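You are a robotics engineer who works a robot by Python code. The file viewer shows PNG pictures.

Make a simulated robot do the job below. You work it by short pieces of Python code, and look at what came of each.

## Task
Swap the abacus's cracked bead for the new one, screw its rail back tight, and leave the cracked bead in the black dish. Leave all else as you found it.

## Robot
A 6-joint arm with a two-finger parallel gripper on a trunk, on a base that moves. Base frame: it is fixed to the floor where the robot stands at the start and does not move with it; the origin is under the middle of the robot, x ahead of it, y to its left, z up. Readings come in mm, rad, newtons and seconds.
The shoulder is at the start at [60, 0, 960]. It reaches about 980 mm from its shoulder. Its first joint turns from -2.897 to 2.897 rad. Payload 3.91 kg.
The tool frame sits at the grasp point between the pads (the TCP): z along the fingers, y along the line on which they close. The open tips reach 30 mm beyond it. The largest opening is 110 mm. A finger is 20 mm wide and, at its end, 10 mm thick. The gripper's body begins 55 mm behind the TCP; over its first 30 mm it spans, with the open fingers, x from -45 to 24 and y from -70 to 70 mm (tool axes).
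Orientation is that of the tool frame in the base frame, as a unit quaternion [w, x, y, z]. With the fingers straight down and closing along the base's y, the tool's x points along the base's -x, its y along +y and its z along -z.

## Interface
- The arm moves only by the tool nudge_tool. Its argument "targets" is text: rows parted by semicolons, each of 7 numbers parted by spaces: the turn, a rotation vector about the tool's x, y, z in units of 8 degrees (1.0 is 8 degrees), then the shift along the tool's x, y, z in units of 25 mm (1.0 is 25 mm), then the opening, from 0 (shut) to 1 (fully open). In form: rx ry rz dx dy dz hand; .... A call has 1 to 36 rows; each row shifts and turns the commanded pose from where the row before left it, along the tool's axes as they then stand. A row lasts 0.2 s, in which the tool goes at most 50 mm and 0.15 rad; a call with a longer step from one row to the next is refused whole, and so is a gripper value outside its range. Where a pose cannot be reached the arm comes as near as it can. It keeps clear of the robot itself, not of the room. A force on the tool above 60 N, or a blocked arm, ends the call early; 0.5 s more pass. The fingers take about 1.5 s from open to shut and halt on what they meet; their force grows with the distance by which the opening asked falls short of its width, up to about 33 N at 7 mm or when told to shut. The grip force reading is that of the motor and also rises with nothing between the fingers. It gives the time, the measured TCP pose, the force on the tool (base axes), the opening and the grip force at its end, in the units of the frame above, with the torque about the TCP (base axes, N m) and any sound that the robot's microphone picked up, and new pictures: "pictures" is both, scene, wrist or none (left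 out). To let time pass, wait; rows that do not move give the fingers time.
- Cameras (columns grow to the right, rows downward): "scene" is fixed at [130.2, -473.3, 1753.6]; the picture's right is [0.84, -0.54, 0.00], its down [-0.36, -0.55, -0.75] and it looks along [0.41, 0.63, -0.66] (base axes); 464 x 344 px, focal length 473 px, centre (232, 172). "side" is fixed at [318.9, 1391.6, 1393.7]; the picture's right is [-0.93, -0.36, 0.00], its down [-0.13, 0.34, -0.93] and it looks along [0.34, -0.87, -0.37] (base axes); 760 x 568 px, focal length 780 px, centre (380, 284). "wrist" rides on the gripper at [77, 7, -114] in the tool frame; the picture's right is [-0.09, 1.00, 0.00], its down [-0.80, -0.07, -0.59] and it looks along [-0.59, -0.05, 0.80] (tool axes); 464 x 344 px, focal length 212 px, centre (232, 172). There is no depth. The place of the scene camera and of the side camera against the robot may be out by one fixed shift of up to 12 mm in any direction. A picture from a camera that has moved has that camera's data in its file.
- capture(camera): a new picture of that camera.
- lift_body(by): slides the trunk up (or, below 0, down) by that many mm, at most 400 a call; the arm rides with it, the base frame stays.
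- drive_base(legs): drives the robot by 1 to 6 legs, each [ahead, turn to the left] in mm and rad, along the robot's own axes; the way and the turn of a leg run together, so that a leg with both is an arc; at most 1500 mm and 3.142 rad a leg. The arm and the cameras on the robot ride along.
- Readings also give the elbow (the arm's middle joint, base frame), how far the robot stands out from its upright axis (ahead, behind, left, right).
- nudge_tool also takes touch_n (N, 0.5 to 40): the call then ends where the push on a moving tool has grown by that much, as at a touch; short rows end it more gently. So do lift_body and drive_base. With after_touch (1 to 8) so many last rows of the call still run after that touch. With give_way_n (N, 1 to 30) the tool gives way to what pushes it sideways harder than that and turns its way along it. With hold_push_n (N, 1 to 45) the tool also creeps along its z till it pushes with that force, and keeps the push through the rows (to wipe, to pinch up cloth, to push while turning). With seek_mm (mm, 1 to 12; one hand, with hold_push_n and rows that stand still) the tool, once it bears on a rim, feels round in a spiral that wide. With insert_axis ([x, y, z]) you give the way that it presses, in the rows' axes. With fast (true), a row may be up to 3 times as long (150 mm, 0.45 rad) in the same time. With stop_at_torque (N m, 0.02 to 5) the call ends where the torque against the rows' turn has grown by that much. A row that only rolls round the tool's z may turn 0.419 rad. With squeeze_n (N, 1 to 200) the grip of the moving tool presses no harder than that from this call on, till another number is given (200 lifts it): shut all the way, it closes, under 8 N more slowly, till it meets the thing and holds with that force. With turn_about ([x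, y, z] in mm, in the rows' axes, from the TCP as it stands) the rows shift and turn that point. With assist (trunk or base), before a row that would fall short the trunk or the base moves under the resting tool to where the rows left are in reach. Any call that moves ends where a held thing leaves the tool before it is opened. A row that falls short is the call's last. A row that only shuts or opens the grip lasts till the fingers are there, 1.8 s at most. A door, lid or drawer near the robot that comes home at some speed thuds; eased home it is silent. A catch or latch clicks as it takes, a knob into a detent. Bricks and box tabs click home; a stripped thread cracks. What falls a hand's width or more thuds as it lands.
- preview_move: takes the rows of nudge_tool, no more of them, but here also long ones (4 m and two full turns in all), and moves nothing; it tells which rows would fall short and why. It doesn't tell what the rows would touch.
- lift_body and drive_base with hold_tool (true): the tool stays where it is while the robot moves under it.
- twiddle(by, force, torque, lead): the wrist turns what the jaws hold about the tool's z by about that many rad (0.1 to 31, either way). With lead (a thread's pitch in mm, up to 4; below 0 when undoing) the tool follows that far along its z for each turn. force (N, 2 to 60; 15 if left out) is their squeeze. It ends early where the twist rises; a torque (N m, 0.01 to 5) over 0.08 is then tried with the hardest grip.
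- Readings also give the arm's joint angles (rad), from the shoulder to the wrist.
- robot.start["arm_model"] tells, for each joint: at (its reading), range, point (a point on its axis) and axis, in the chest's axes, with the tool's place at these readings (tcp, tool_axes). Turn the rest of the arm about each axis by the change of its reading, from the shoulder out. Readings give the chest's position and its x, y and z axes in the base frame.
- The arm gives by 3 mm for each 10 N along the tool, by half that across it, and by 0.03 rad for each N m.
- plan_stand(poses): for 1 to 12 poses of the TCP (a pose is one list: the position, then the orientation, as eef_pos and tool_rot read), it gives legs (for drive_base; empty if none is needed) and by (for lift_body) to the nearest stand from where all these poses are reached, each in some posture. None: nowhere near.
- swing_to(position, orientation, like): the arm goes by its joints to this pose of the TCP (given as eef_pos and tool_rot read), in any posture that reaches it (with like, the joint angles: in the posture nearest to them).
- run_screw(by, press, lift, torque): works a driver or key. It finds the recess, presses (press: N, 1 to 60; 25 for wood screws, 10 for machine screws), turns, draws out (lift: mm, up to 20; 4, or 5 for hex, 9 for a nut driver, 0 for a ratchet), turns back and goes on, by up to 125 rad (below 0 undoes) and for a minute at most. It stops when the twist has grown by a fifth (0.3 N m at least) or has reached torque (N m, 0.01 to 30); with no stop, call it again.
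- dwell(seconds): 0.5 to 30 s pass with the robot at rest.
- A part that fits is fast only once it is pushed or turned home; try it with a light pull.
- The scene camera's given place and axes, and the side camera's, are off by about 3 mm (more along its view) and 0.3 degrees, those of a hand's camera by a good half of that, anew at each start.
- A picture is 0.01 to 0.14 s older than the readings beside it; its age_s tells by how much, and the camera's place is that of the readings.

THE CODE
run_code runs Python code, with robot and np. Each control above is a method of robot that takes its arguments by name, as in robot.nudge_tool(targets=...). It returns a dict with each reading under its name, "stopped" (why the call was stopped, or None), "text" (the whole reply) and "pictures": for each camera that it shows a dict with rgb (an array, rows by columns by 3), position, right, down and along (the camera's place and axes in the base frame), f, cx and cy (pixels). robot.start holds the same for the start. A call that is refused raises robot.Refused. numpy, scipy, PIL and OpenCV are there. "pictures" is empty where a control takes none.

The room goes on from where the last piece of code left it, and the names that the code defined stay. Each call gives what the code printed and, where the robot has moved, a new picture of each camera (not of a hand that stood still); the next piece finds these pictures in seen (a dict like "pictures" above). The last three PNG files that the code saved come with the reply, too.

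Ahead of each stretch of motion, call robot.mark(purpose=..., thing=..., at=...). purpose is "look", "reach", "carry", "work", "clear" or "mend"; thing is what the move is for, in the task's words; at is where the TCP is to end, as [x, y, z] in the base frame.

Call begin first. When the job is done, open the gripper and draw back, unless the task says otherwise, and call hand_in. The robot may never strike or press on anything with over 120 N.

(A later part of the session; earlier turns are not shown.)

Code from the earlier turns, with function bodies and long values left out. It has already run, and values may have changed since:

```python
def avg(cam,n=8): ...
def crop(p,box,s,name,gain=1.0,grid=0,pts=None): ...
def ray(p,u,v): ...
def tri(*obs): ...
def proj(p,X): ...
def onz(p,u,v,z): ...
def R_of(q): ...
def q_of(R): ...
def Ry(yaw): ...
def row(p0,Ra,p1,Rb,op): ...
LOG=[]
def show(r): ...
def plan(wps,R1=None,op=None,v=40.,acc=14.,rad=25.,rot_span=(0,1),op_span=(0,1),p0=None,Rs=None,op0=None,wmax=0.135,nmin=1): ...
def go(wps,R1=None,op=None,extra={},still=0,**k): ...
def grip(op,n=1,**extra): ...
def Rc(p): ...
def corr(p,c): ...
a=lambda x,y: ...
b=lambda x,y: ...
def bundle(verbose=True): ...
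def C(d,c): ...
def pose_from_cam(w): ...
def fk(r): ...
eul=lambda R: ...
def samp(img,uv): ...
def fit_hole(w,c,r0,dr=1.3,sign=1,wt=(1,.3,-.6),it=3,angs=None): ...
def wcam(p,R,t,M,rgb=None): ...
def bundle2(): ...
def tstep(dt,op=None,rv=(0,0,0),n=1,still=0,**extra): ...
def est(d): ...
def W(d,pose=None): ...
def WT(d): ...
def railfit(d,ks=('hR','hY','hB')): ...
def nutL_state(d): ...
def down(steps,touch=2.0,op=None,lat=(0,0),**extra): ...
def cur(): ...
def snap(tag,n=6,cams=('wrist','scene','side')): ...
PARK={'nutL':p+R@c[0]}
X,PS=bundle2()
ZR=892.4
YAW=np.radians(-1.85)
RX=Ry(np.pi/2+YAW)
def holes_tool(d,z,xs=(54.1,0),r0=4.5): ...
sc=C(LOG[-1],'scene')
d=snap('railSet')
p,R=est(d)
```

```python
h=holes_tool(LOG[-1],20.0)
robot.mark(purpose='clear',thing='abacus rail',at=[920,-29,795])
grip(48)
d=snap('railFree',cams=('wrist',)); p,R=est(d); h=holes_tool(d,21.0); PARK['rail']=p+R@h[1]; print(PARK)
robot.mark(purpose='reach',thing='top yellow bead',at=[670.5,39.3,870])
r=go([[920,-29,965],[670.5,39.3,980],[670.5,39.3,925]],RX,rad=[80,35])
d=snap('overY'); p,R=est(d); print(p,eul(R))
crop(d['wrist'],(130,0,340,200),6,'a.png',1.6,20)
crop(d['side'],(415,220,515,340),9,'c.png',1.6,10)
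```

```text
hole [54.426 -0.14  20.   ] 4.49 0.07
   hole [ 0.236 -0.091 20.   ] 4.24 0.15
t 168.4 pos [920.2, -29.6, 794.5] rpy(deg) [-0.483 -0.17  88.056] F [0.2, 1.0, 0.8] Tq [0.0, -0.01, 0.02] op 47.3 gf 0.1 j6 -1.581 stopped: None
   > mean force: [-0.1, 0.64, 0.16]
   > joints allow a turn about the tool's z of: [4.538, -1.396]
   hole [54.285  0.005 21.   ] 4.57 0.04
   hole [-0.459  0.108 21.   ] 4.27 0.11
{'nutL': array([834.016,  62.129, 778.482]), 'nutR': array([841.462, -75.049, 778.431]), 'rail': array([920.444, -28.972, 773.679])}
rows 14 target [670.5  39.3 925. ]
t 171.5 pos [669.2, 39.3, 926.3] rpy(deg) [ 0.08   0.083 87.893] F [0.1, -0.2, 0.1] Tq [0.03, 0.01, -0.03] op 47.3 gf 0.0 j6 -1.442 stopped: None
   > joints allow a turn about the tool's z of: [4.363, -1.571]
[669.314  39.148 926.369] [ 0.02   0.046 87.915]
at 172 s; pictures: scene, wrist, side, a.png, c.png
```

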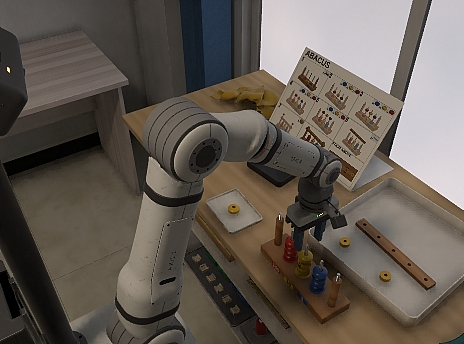

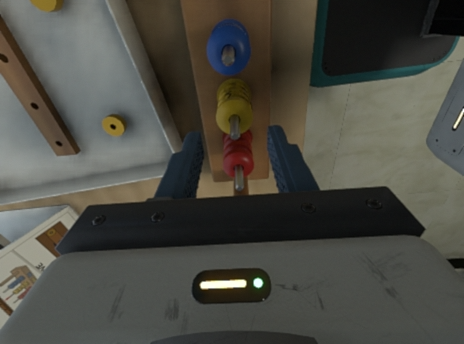

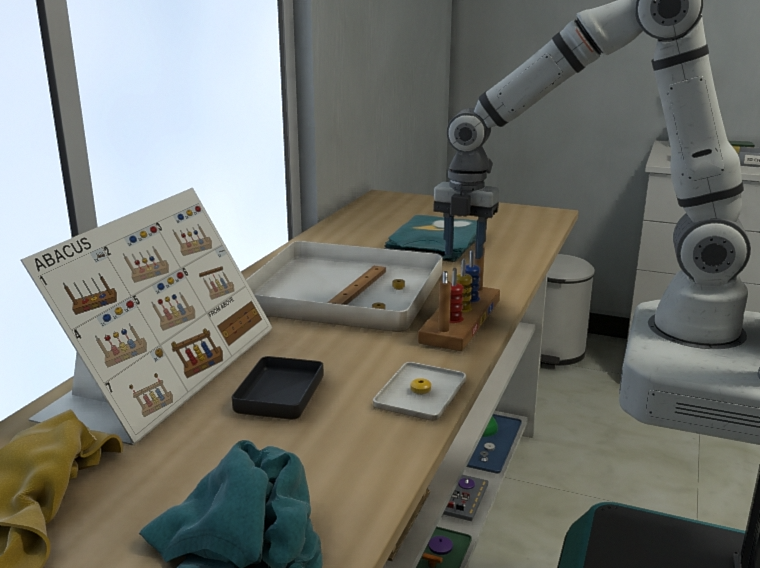

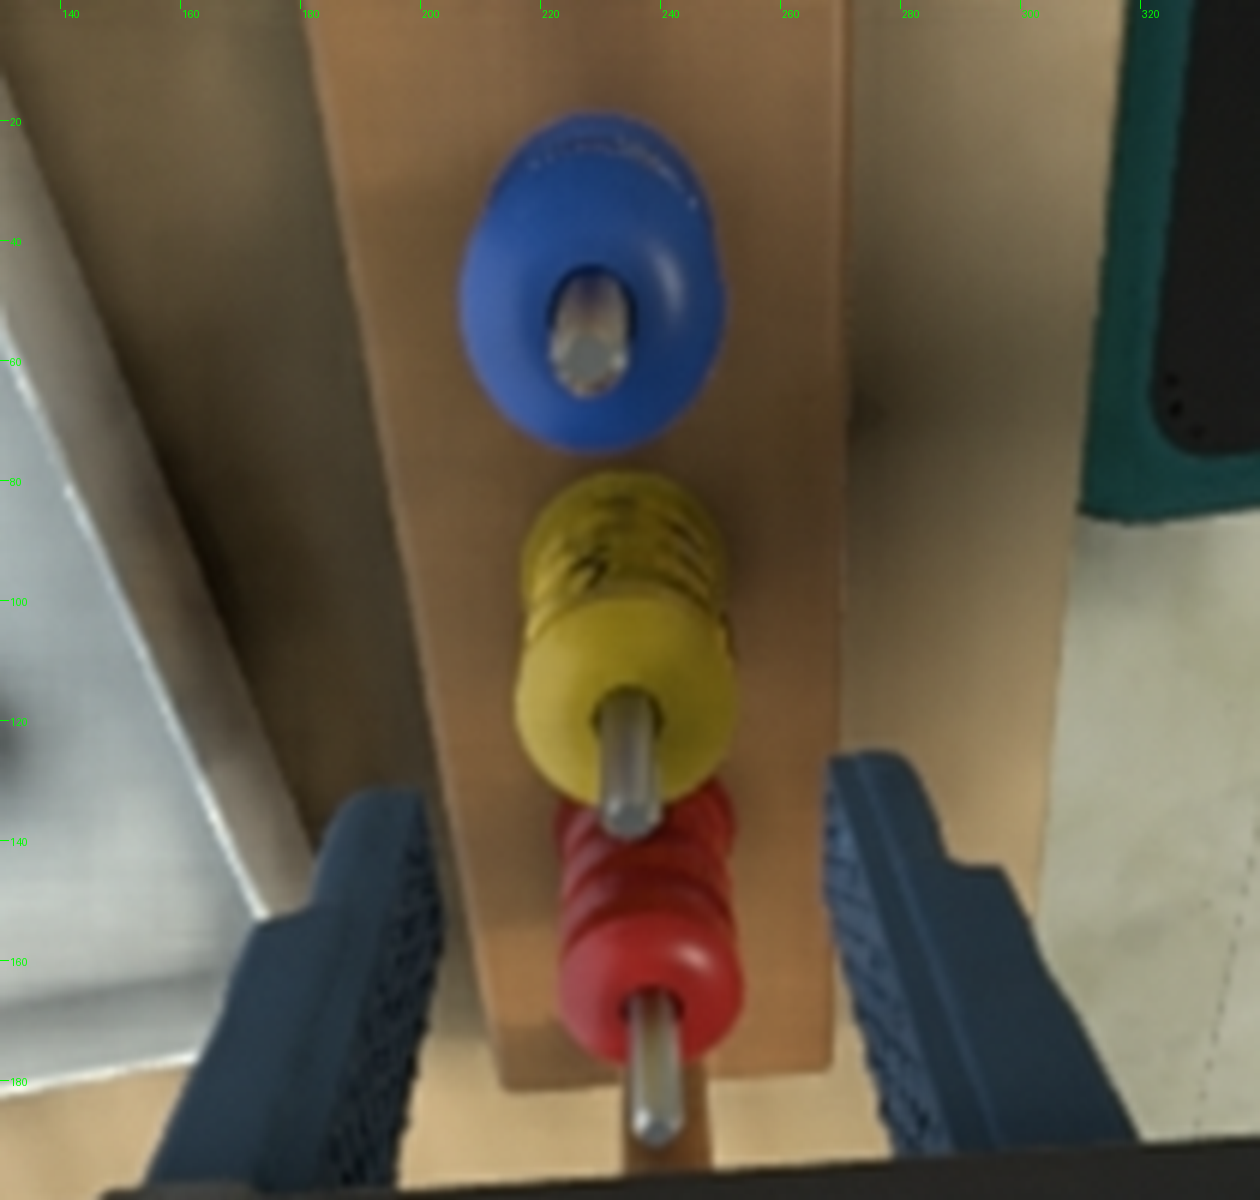

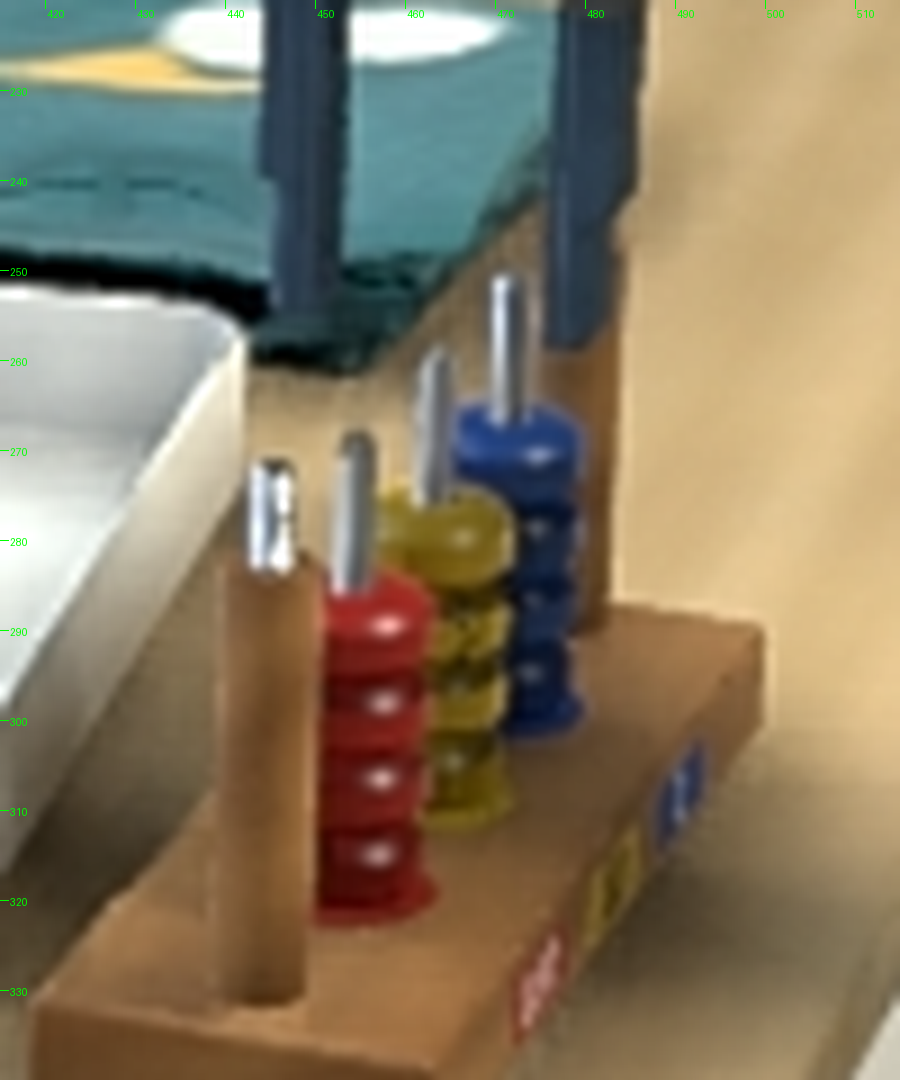

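```python
d=LOG[-1]; w=W(d); sd=C(d,'side')
a=lambda x,y:(130+x/6,y/6); b=lambda x,y:(415+x/9,220+y/9)
for k,u,v in (('B',a(589,357),b(507,277)),('Y',a(631,815),b(436,350)),('R',a(656,1128),b(358,435)),('Yhole',a(628,722),b(432,500)),('Rhole',a(652,1012),b(351,588)),('Bhole',a(592,317),b(508,417))):
    print(k,tri((w,u),(sd,v)))
print('Y equator',fit_hole(w,[670.4,39.3,846],16.5,dr=1.5,sign=-1,wt=(-.2,1,-.8),angs=np.linspace(-.3,np.pi+.3,40)))
print('B equator',fit_hole(w,[668.7,-14.8,846],16.5,dr=1.5,sign=-1,wt=(-1,0,1),angs=np.linspace(-.5,np.pi+.5,40)))
th=np.linspace(0,2*np.pi,36,endpoint=False)
circ=lambda c,r:np.array(c)+np.stack([r*np.cos(th),r*np.sin(th),0*th],1)
crop(d['side'],(440,255,490,330),16,'c.png',1.6,10,pts=np.vstack([proj(sd,circ([670.4,39.3,z],16.5))[9:24] for z in (846,829,812,795)]))
crop(d['side'],(400,368,445,402),24,'a.png',1.4,10,pts=np.vstack([proj(sd,circ([*X['bead'][:2],z],16.5))[0:22] for z in (771.5,)]))
```

```text
B (array([668.771, -14.015, 888.881]), [1.54, 1.54])
Y (array([670.174,  39.086, 889.563]), [1.31, 1.31])
R (array([672.008,  93.034, 889.007]), [0.87, 0.87])
Yhole (array([669.895,  40.105, 856.419]), [0.77, 0.77])
Rhole (array([671.917,  94.368, 856.122]), [0.79, 0.79])
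Bhole (array([668.026, -13.966, 856.86 ]), [0.59, 0.59])
Y equator (array([669.55 ,  42.179, 846.   ]), np.float64(17.548003311733254), np.float64(0.3610372509614631))
B equator (array([667.601, -13.651, 846.   ]), np.float64(17.59767970941748), np.float64(0.18470478091189788))
at 172 s; pictures: c.png, a.png
```

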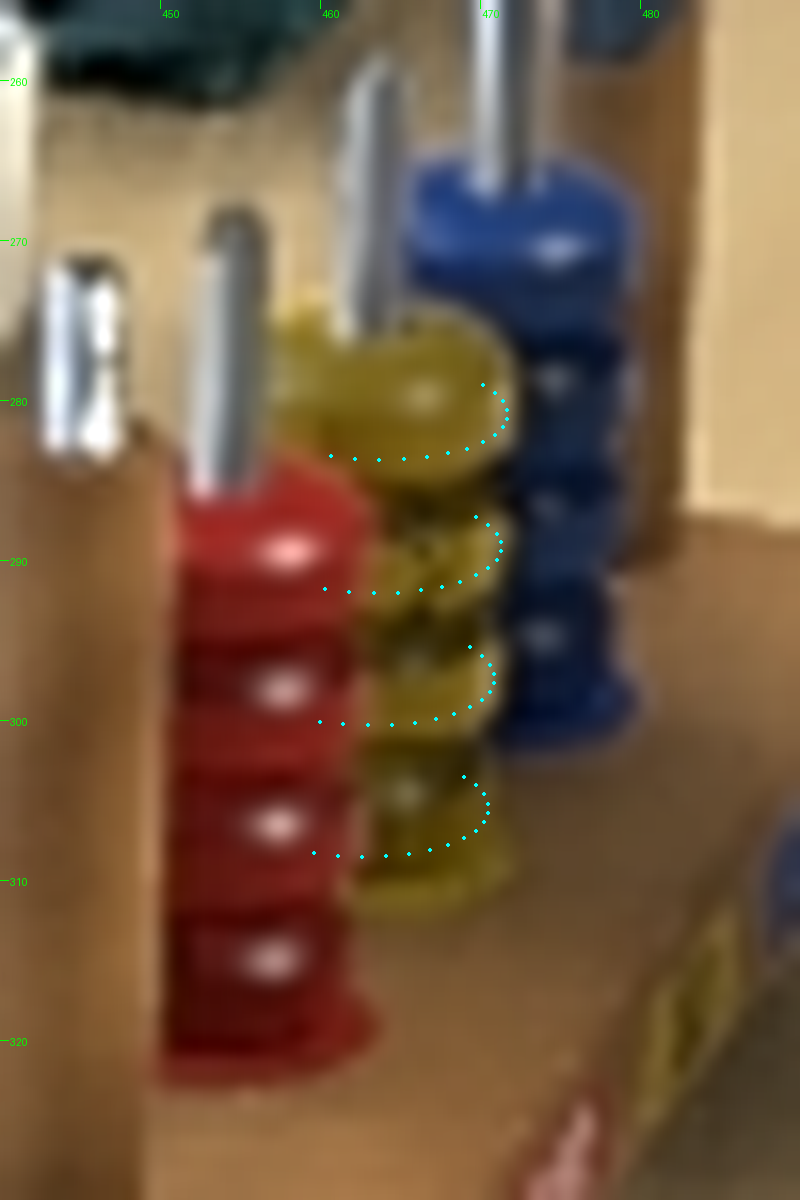

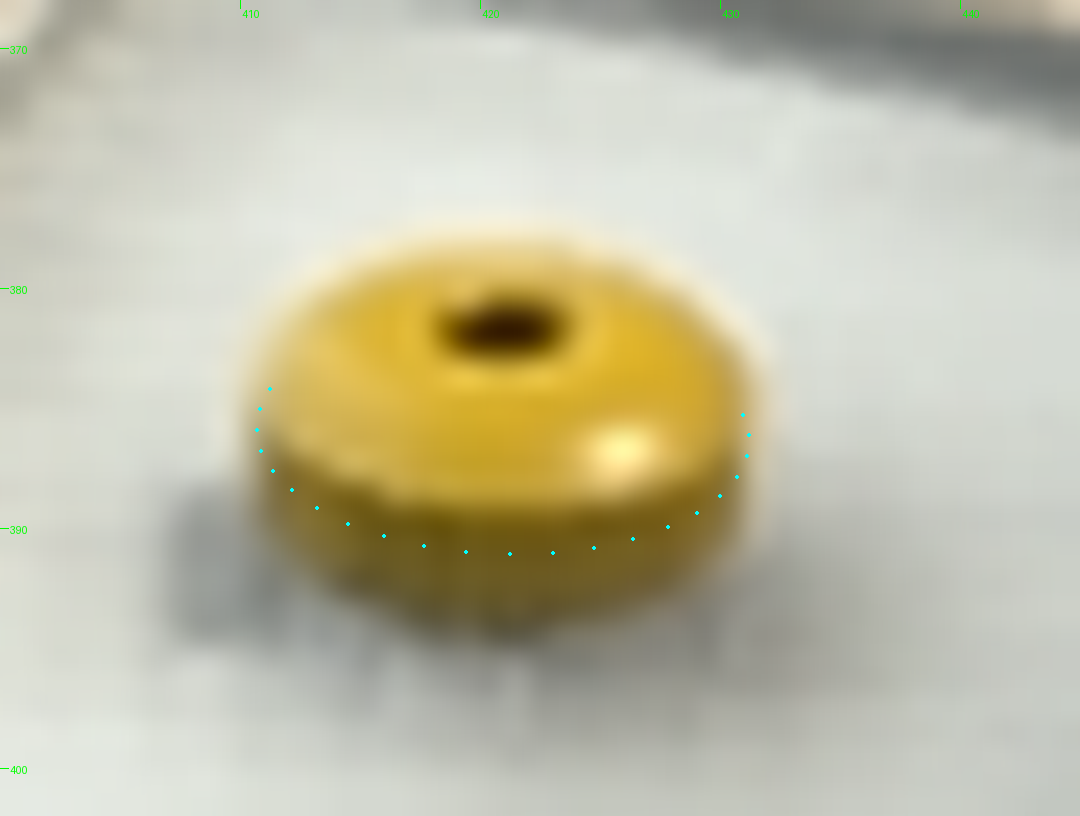

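```python
r=go([[670.0,39.5,900],[670.0,39.5,870.5]],RX,v=20,acc=8)
d=snap('atY1'); p,R=est(d); print(p,eul(R))
def beadfit(d,zc,c0=(0,0),angs=None,r0=17.3):
    if angs is None: angs=np.linspace(np.pi/2-.3,3*np.pi/2+.3,40)
    return fit_hole(WT(d),[c0[0],c0[1],zc],r0,dr=1.5,sign=-1,wt=(-.2,1,-.8),angs=angs)
print(beadfit(d,p[2]-850))
wt=WT(d)
crop(d['wrist'],(180,100,290,200),11,'a.png',1.8,10,pts=proj(wt,np.array([[0,0,p[2]-z] for z in (889,855.5)])))
crop(d['side'],(435,240,495,330),12,'c.png',1.6,10)
```

```text
rows 6 target [670.   39.5 870.5]
t 173.2 pos [671.4, 39.9, 869.7] rpy(deg) [-0.082  0.08  88.379] F [-0.8, 0.2, 0.1] Tq [-0.04, 0.03, 0.0] op 47.3 gf 0.1 j6 -1.45 stopped: None
   > joints allow a turn about the tool's z of: [4.363, -1.571]
[670.916  39.703 869.096] [ 0.032  0.075 88.437]
(array([-2.213,  0.237, 19.096]), np.float64(16.606000179406863), np.float64(0.4866375079214245))
at 173 s; pictures: scene, wrist, side, a.png, c.png
```

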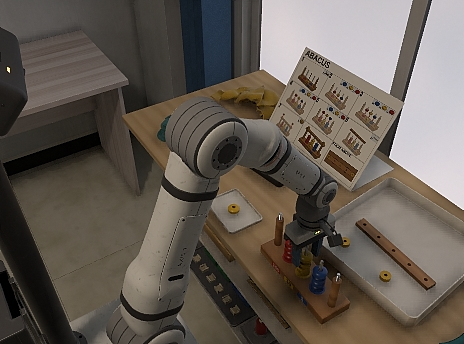

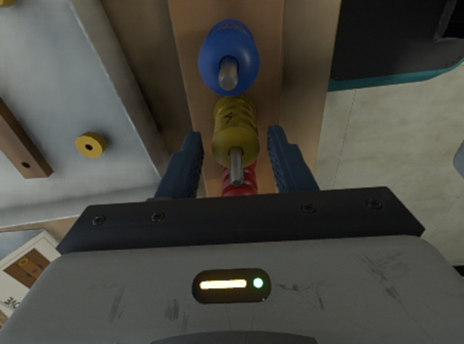

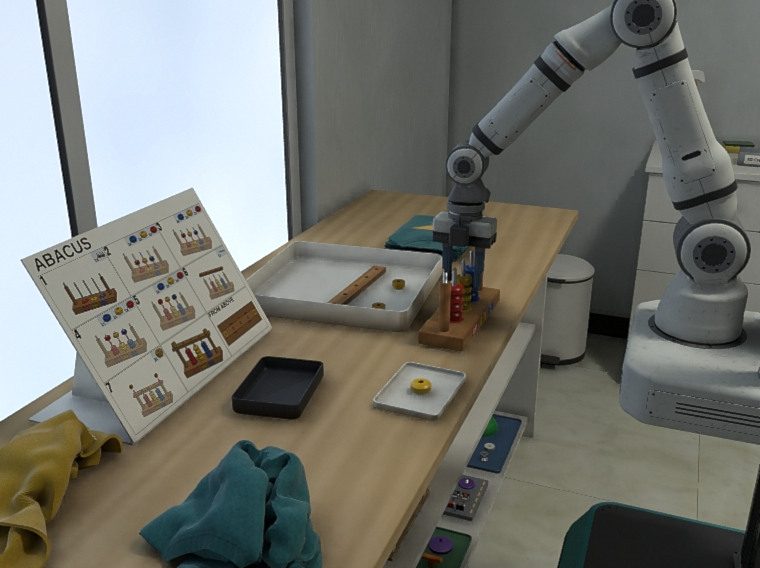

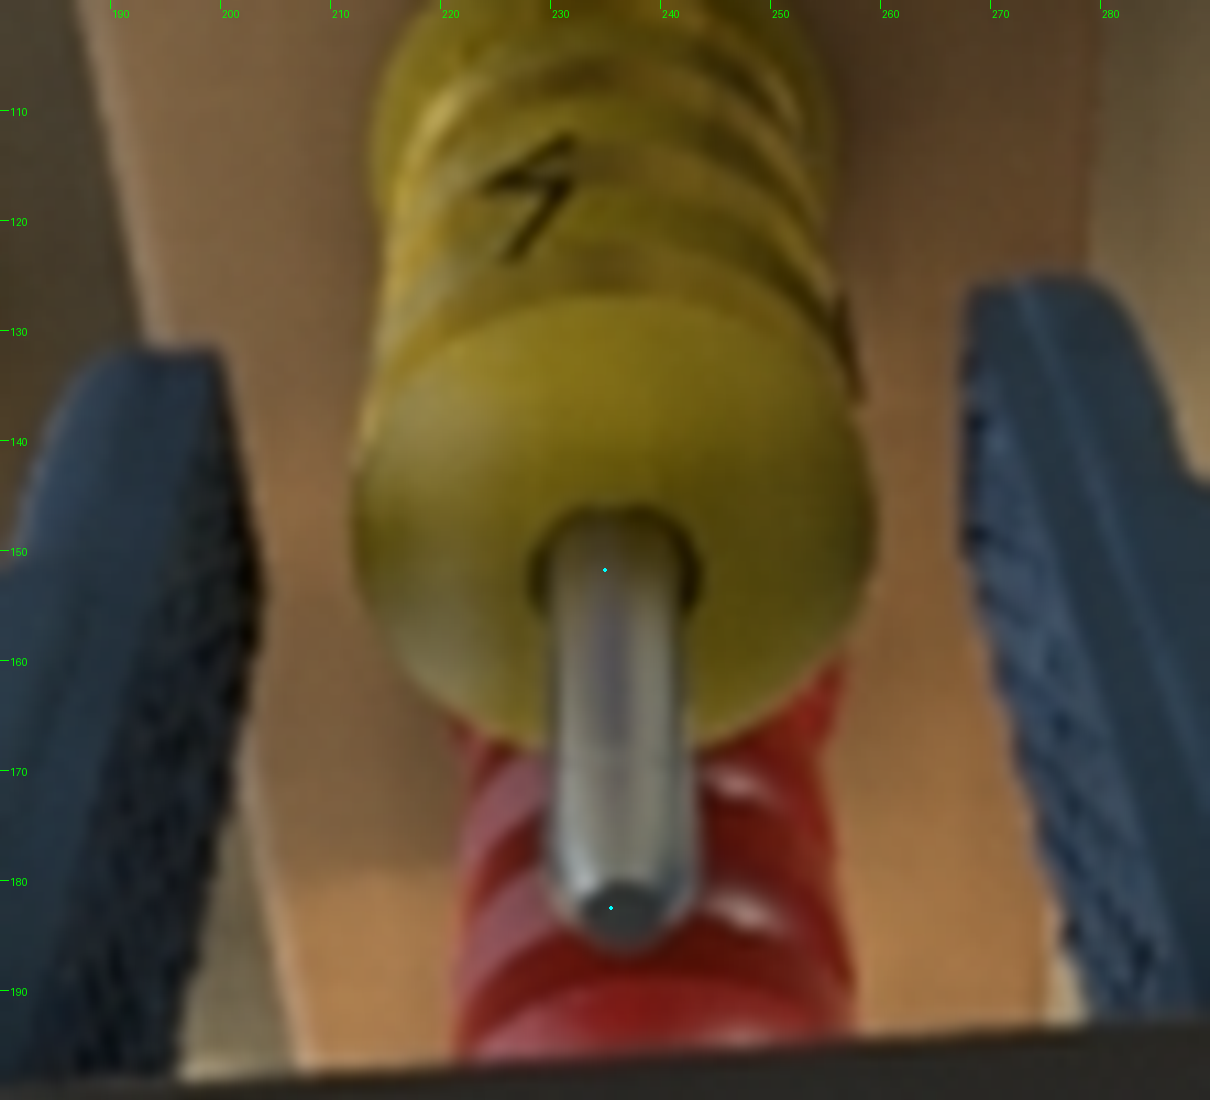

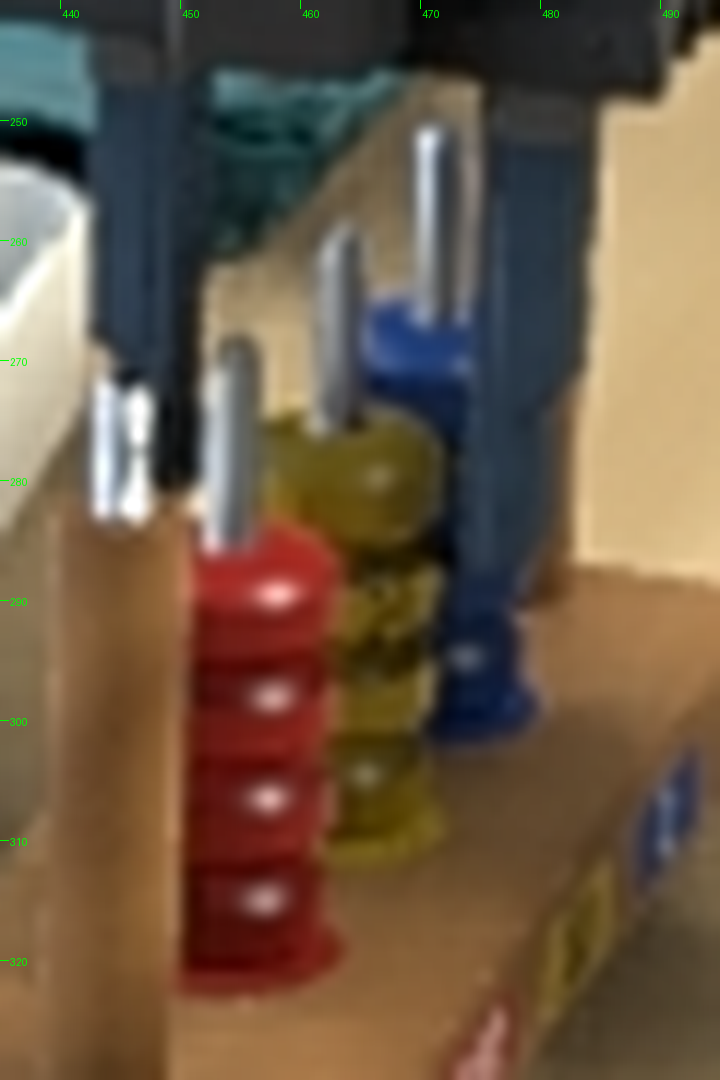

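```python
tstep([-0.3,0.6,-1.2],op=0,still=1,squeeze_n=12)
d=snap('gripY1'); p,R=est(d); print(p,eul(R))
crop(d['wrist'],(180,100,290,200),8,'a.png',1.8,10,pts=proj(WT(d),np.array([[0,0,p[2]-z] for z in (889,855.5)])))
robot.mark(purpose='carry',thing='top yellow bead, set aside',at=[825,-5,795])
r=down([-2,-4]+[-5]*11,touch=4)
d=snap('upY1'); p,R=est(d); print(p,eul(R)); print(fit_hole(WT(d),[0,0,15],4.8,dr=1.5,wt=(1,.5,-1)))
crop(d['wrist'],(180,100,290,200),8,'b.png',1.8,10)
crop(d['side'],(435,225,495,330),10,'c.png',1.6,10)
```

```text
t 174.0 pos [672.3, 40.5, 869.5] rpy(deg) [-0.082  0.08  88.379] F [0.5, 0.3, 0.4] Tq [0.02, 0.05, 0.03] op 38.7 gf 0.1 j6 -1.449 stopped: None
   > joints allow a turn about the tool's z of: [4.363, -1.571]
[671.081  39.982 870.294] [-0.036  0.012 88.403]
t 177.5 pos [671.0, 39.5, 931.9] rpy(deg) [-0.082  0.08  88.379] F [-1.1, -0.4, 0.7] Tq [-0.02, -0.03, 0.02] op 31.9 gf 9.6 j6 -1.45 stopped: None
   > joints allow a turn about the tool's z of: [4.363, -1.571]
[670.901  39.697 931.63 ] [ 0.057  0.081 88.467]
(array([-0.743, -0.702, 15.   ]), np.float64(4.991370630840541), np.float64(0.4288119101029144))
at 177 s; pictures: scene, wrist, side, a.png, b.png, c.png
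```

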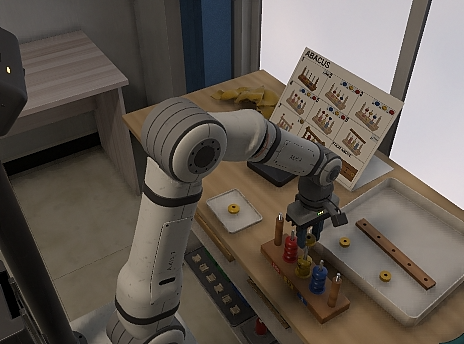

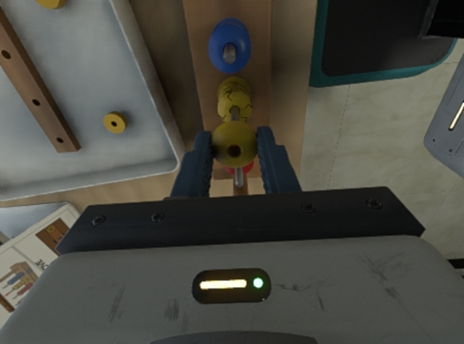

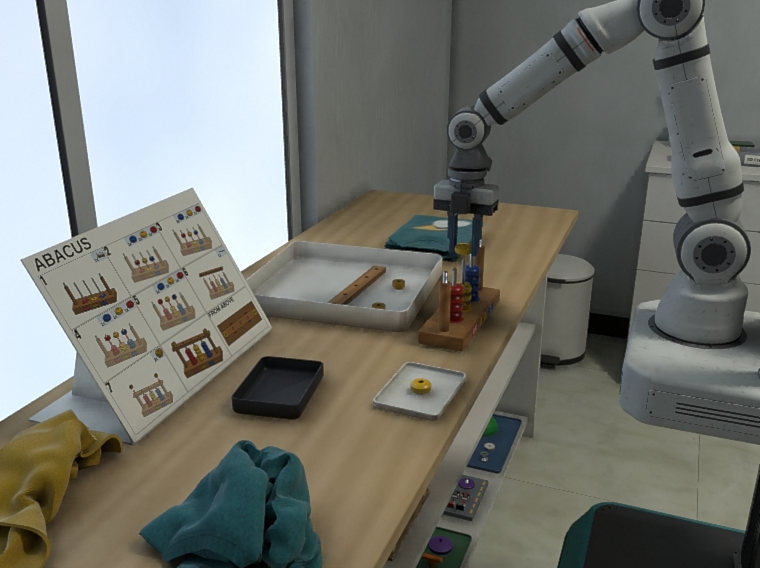

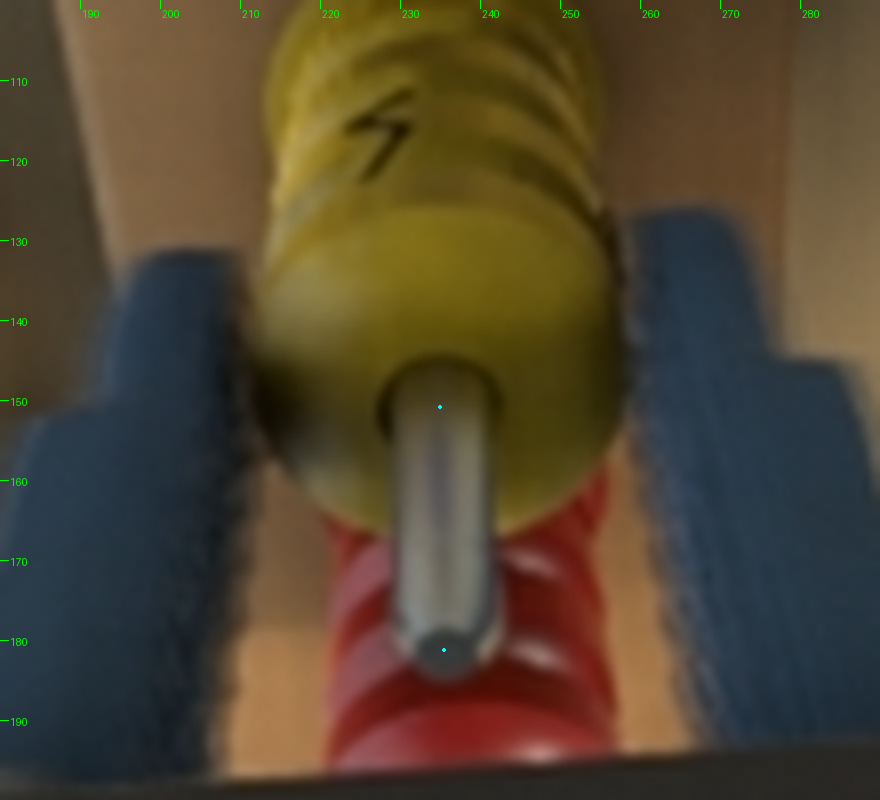

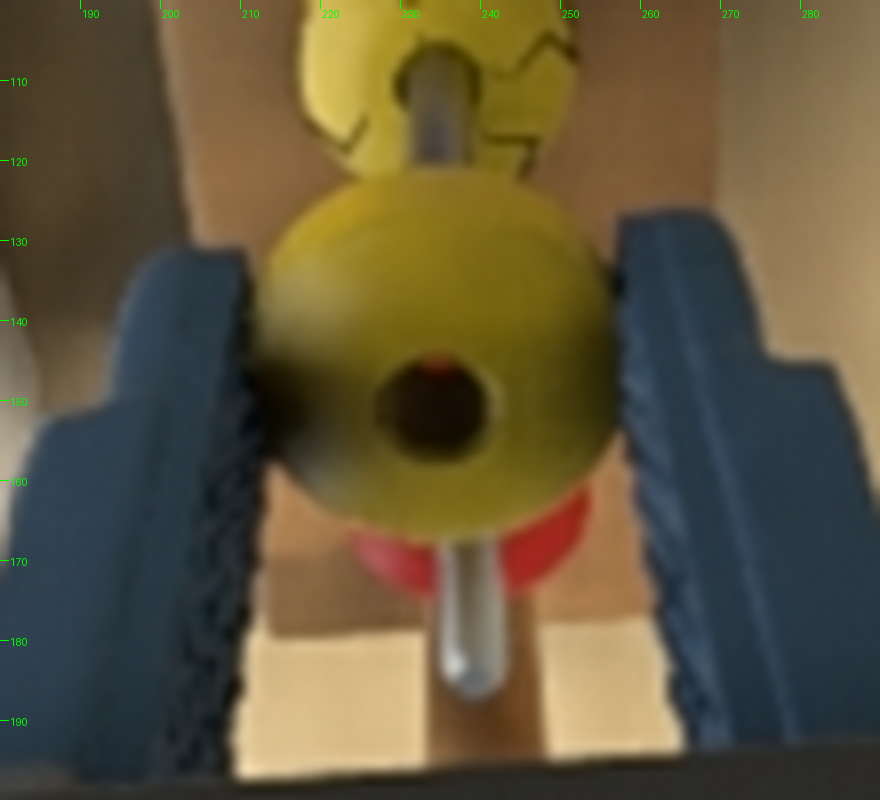

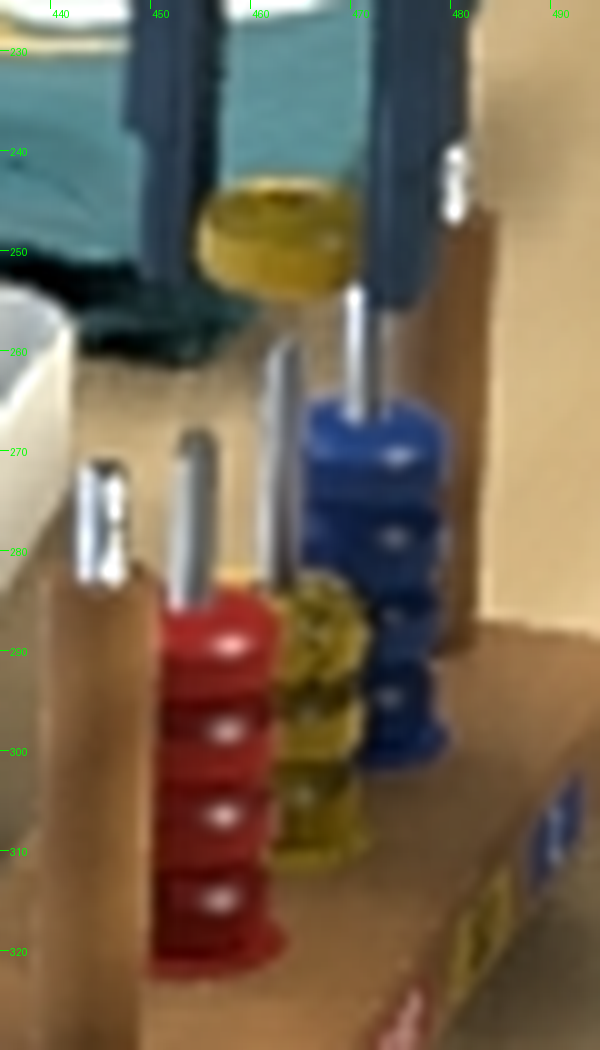

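```python
r=go([[690,35,947],[838,-5,925],[838,-5,801]],RX,rad=[20,60])
r=down([2]+[1.2]*9)
d=snap('Y1set',cams=('wrist',)); p,R=est(d); c=fit_hole(WT(d),[0,0,15],4.8,dr=1.5,wt=(1,.5,-1)); print(p,eul(R),c); PARK['Y1']=p+R@c[0]
```

```text
rows 10 target [838  -5 801]
t 179.8 pos [838.8, -5.3, 800.1] rpy(deg) [ 0.08   0.082 88.379] F [1.1, 0.5, -0.1] Tq [-0.04, -0.01, 0.01] op 31.9 gf 9.7 j6 -1.552 stopped: None
   > joints allow a turn about the tool's z of: [4.538, -1.396]
t 182.0 pos [839.8, -4.3, 793.2] rpy(deg) [-0.082  0.08  88.379] F [-0.2, -0.1, 1.0] Tq [0.0, 0.0, 0.0] op 31.9 gf 9.7 j6 -1.55 stopped: stopped in row 8: the force on the tool changed by as much as was asked; the commanded pose now lies on the row's line, as far along as the tool got
   > joints allow a turn about the tool's z of: [4.538, -1.396]
   > stopped in row 8: the force on the tool changed by as much as was asked; the commanded pose now lies on the row's line, as far along as the tool got
[838.741  -4.015 793.305] [-0.027  0.048 88.438] (array([-0.239, -0.441, 15.   ]), np.float64(4.398350151513061), np.float64(0.5403796713977703))
at 182 s; pictures: scene, wrist, side
```

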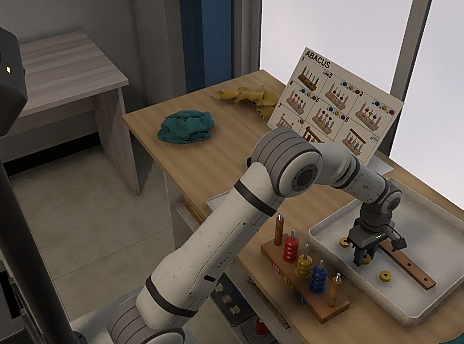

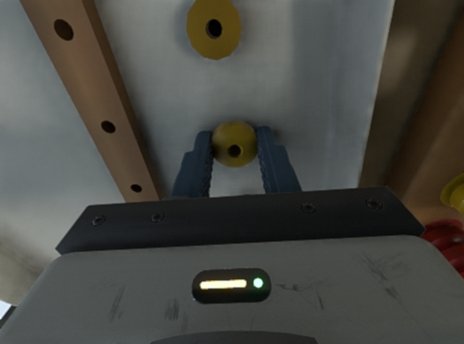

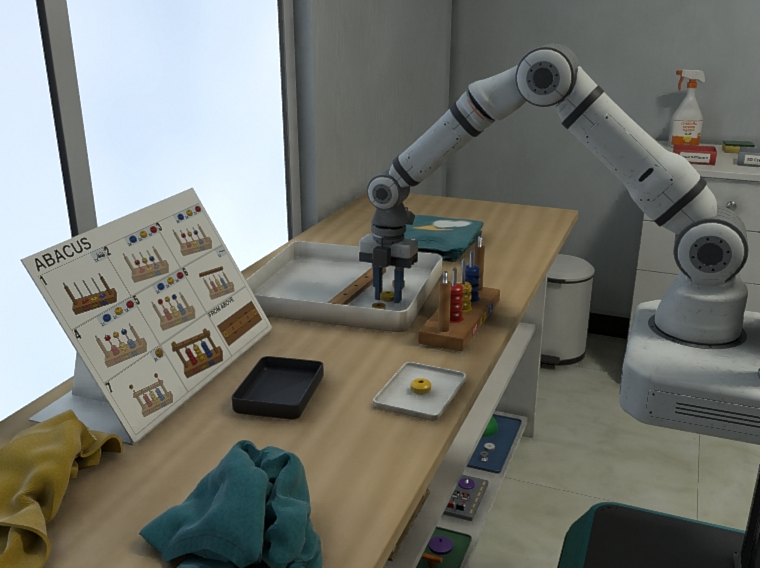

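```python
robot.mark(purpose='clear',thing='top yellow bead',at=[838,-4,793])
grip(48)
robot.mark(purpose='reach',thing='cracked bead',at=[670.6,39.9,853.5])
r=go([[838.7,-4,960],[670.6,39.9,972],[670.6,39.9,854]],RX,rad=[70,40],acc=12)
d=snap('atY2'); p,R=est(d); print(p,eul(R))
crop(d['wrist'],(180,100,290,200),9,'a.png',1.8,10,pts=proj(WT(d),np.array([[0,0,p[2]-z] for z in (870,838.5)])))
crop(d['side'],(435,240,495,330),10,'c.png',1.6,10)
```

```text
t 182.5 pos [839.9, -4.3, 793.2] rpy(deg) [-0.082  0.08  88.379] F [-0.7, -0.2, 0.5] Tq [0.01, -0.01, -0.02] op 48.1 gf 0.1 j6 -1.552 stopped: None
   > mean force: [-0.12, 0.23, 1.19]
   > joints allow a turn about the tool's z of: [4.538, -1.396]
rows 14 target [670.6  39.9 854. ]
t 185.8 pos [670.0, 40.0, 853.8] rpy(deg) [ 0.08   0.083 87.893] F [0.6, 0.2, 0.1] Tq [0.02, -0.01, -0.02] op 48.1 gf 0.1 j6 -1.438 stopped: None
   > joints allow a turn about the tool's z of: [4.363, -1.571]
[669.714  40.074 853.266] [ 0.064  0.108 87.947]
at 186 s; pictures: scene, wrist, side, a.png, c.png
```

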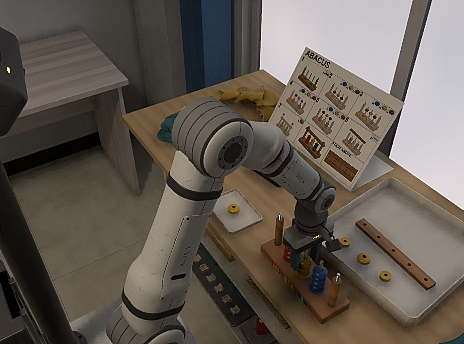

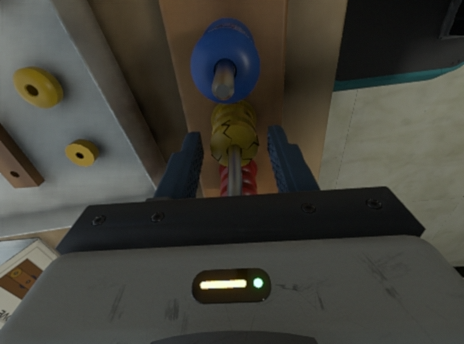

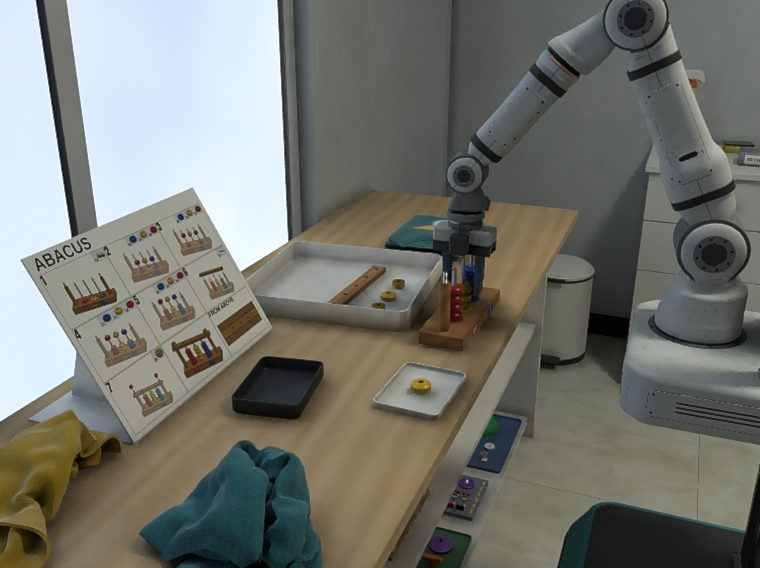

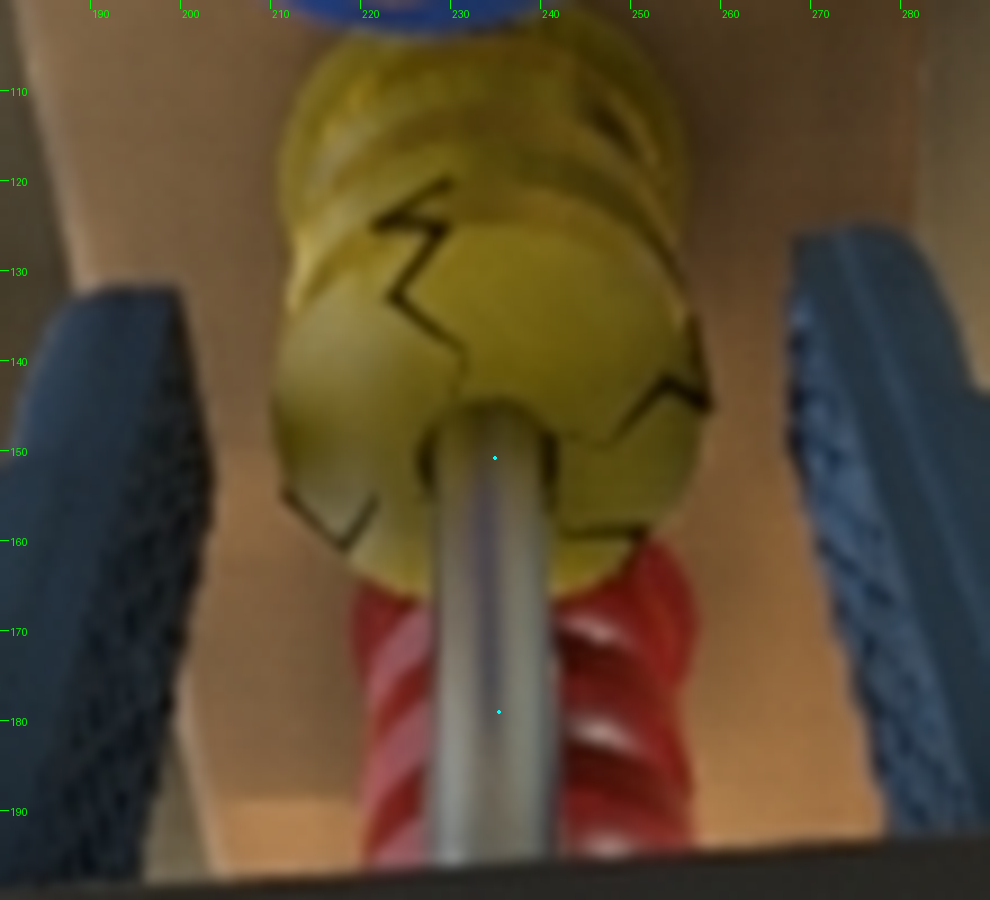

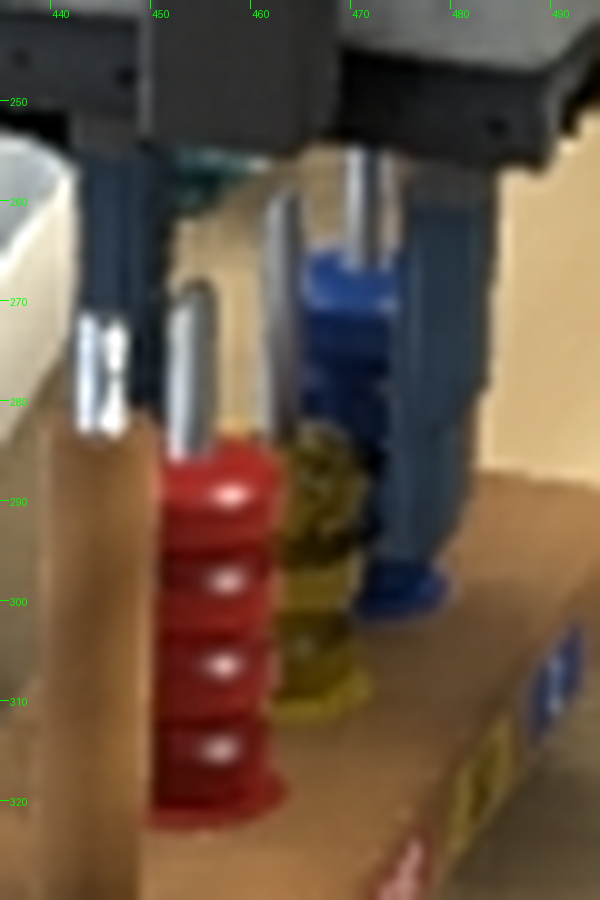

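```python
grip(0,squeeze_n=12)
d=snap('gripY2',cams=('wrist',)); print(est(d)[0])
sc=C(LOG[-2],'scene'); dish=np.mean([onz(sc,195+x/8,135+y/8,785) for x,y in ((418,205),(678,376),(856,258),(592,95))],0); print('dish',dish)
robot.mark(purpose='carry',thing='cracked bead, to the black dish',at=[860,410,795])
r=down([-2,-4]+[-5]*14,touch=4)
if r['stopped'] is None and r['opening']>28:
    d=snap('upY2'); print(est(d)[0])
    r=go([[690,45,975],[860,410,945],[860,410,803]],Ry(np.radians(98)),rad=[25,70],rot_span=(.1,.8))
    d=snap('overDish')
    crop(d['wrist'],(0,0,464,230),3,'a.png',1.5,20)
    crop(d['side'],(220,300,350,430),7,'c.png',1.6,10)
    crop(d['side'],(435,240,495,330),10,'b.png',1.6,10)
```

```text
t 187.3 pos [669.5, 40.8, 855.1] rpy(deg) [-0.003  0.162 87.811] F [0.1, 0.1, 0.7] Tq [0.0, 0.0, -0.01] op 31.9 gf 9.6 j6 -1.438 stopped: None
   > mean force: [0.06, 0.04, 0.4]
   > joints allow a turn about the tool's z of: [4.363, -1.571]
[670.034  40.429 854.643]
dish [865.744 416.439 785.   ]
t 190.2 pos [671.0, 40.5, 902.0] rpy(deg) [-0.003  0.162 87.811] F [-0.1, 1.0, -0.4] Tq [-0.03, -0.03, 0.04] op 31.9 gf 9.5 j6 -1.44 stopped: stopped in row 12: the force on the tool changed by as much as was asked; the commanded pose now lies on the row's line, as far along as the tool got
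   > joints allow a turn about the tool's z of: [4.363, -1.571]
   > stopped in row 12: the force on the tool changed by as much as was asked; the commanded pose now lies on the row's line, as far along as the tool got
at 190 s; pictures: scene, wrist, side
```

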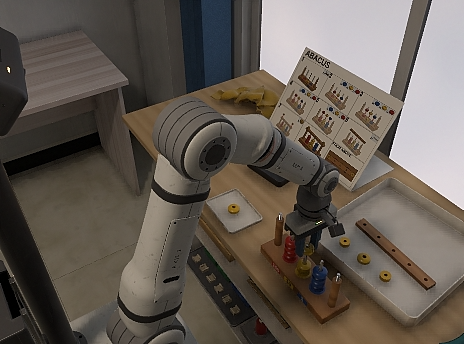

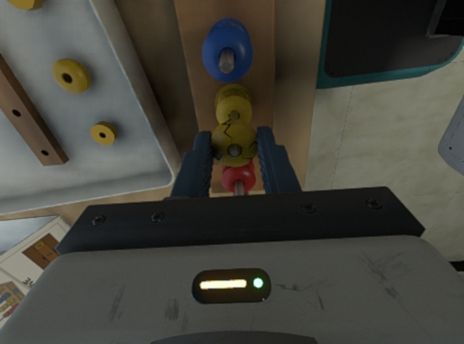

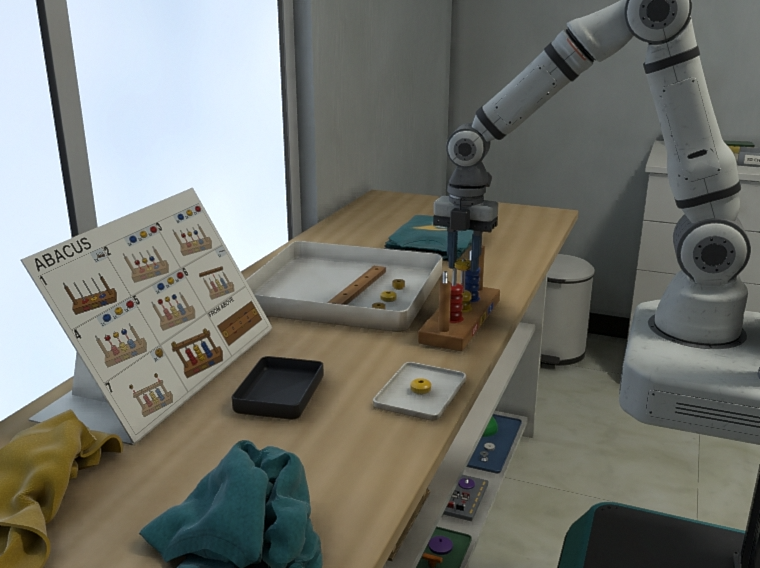

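```python
d=snap('stopY2'); p,R=est(d); print(p,eul(R))
crop(d['wrist'],(180,100,290,200),9,'a.png',1.8,10,pts=proj(WT(d),np.array([[0,0,p[2]-z] for z in (889,)])))
crop(LOG[-2]['wrist'],(180,100,290,200),9,'b.png',1.8,10)
def diffimg(d0,d1,cam,box,s,name):
    A=d0[cam]['rgb'].mean(2);B=d1[cam]['rgb'].mean(2)
    crop({'rgb':np.stack([A,B,B],-1)},box,s,name,1.7,10)
diffimg(LOG[-3],d,'side',(410,230,510,360),8,'c.png')
```

```text
[670.294  40.012 901.015] [-0.008  0.069 87.883]
at 190 s; pictures: a.png, b.png, c.png
```

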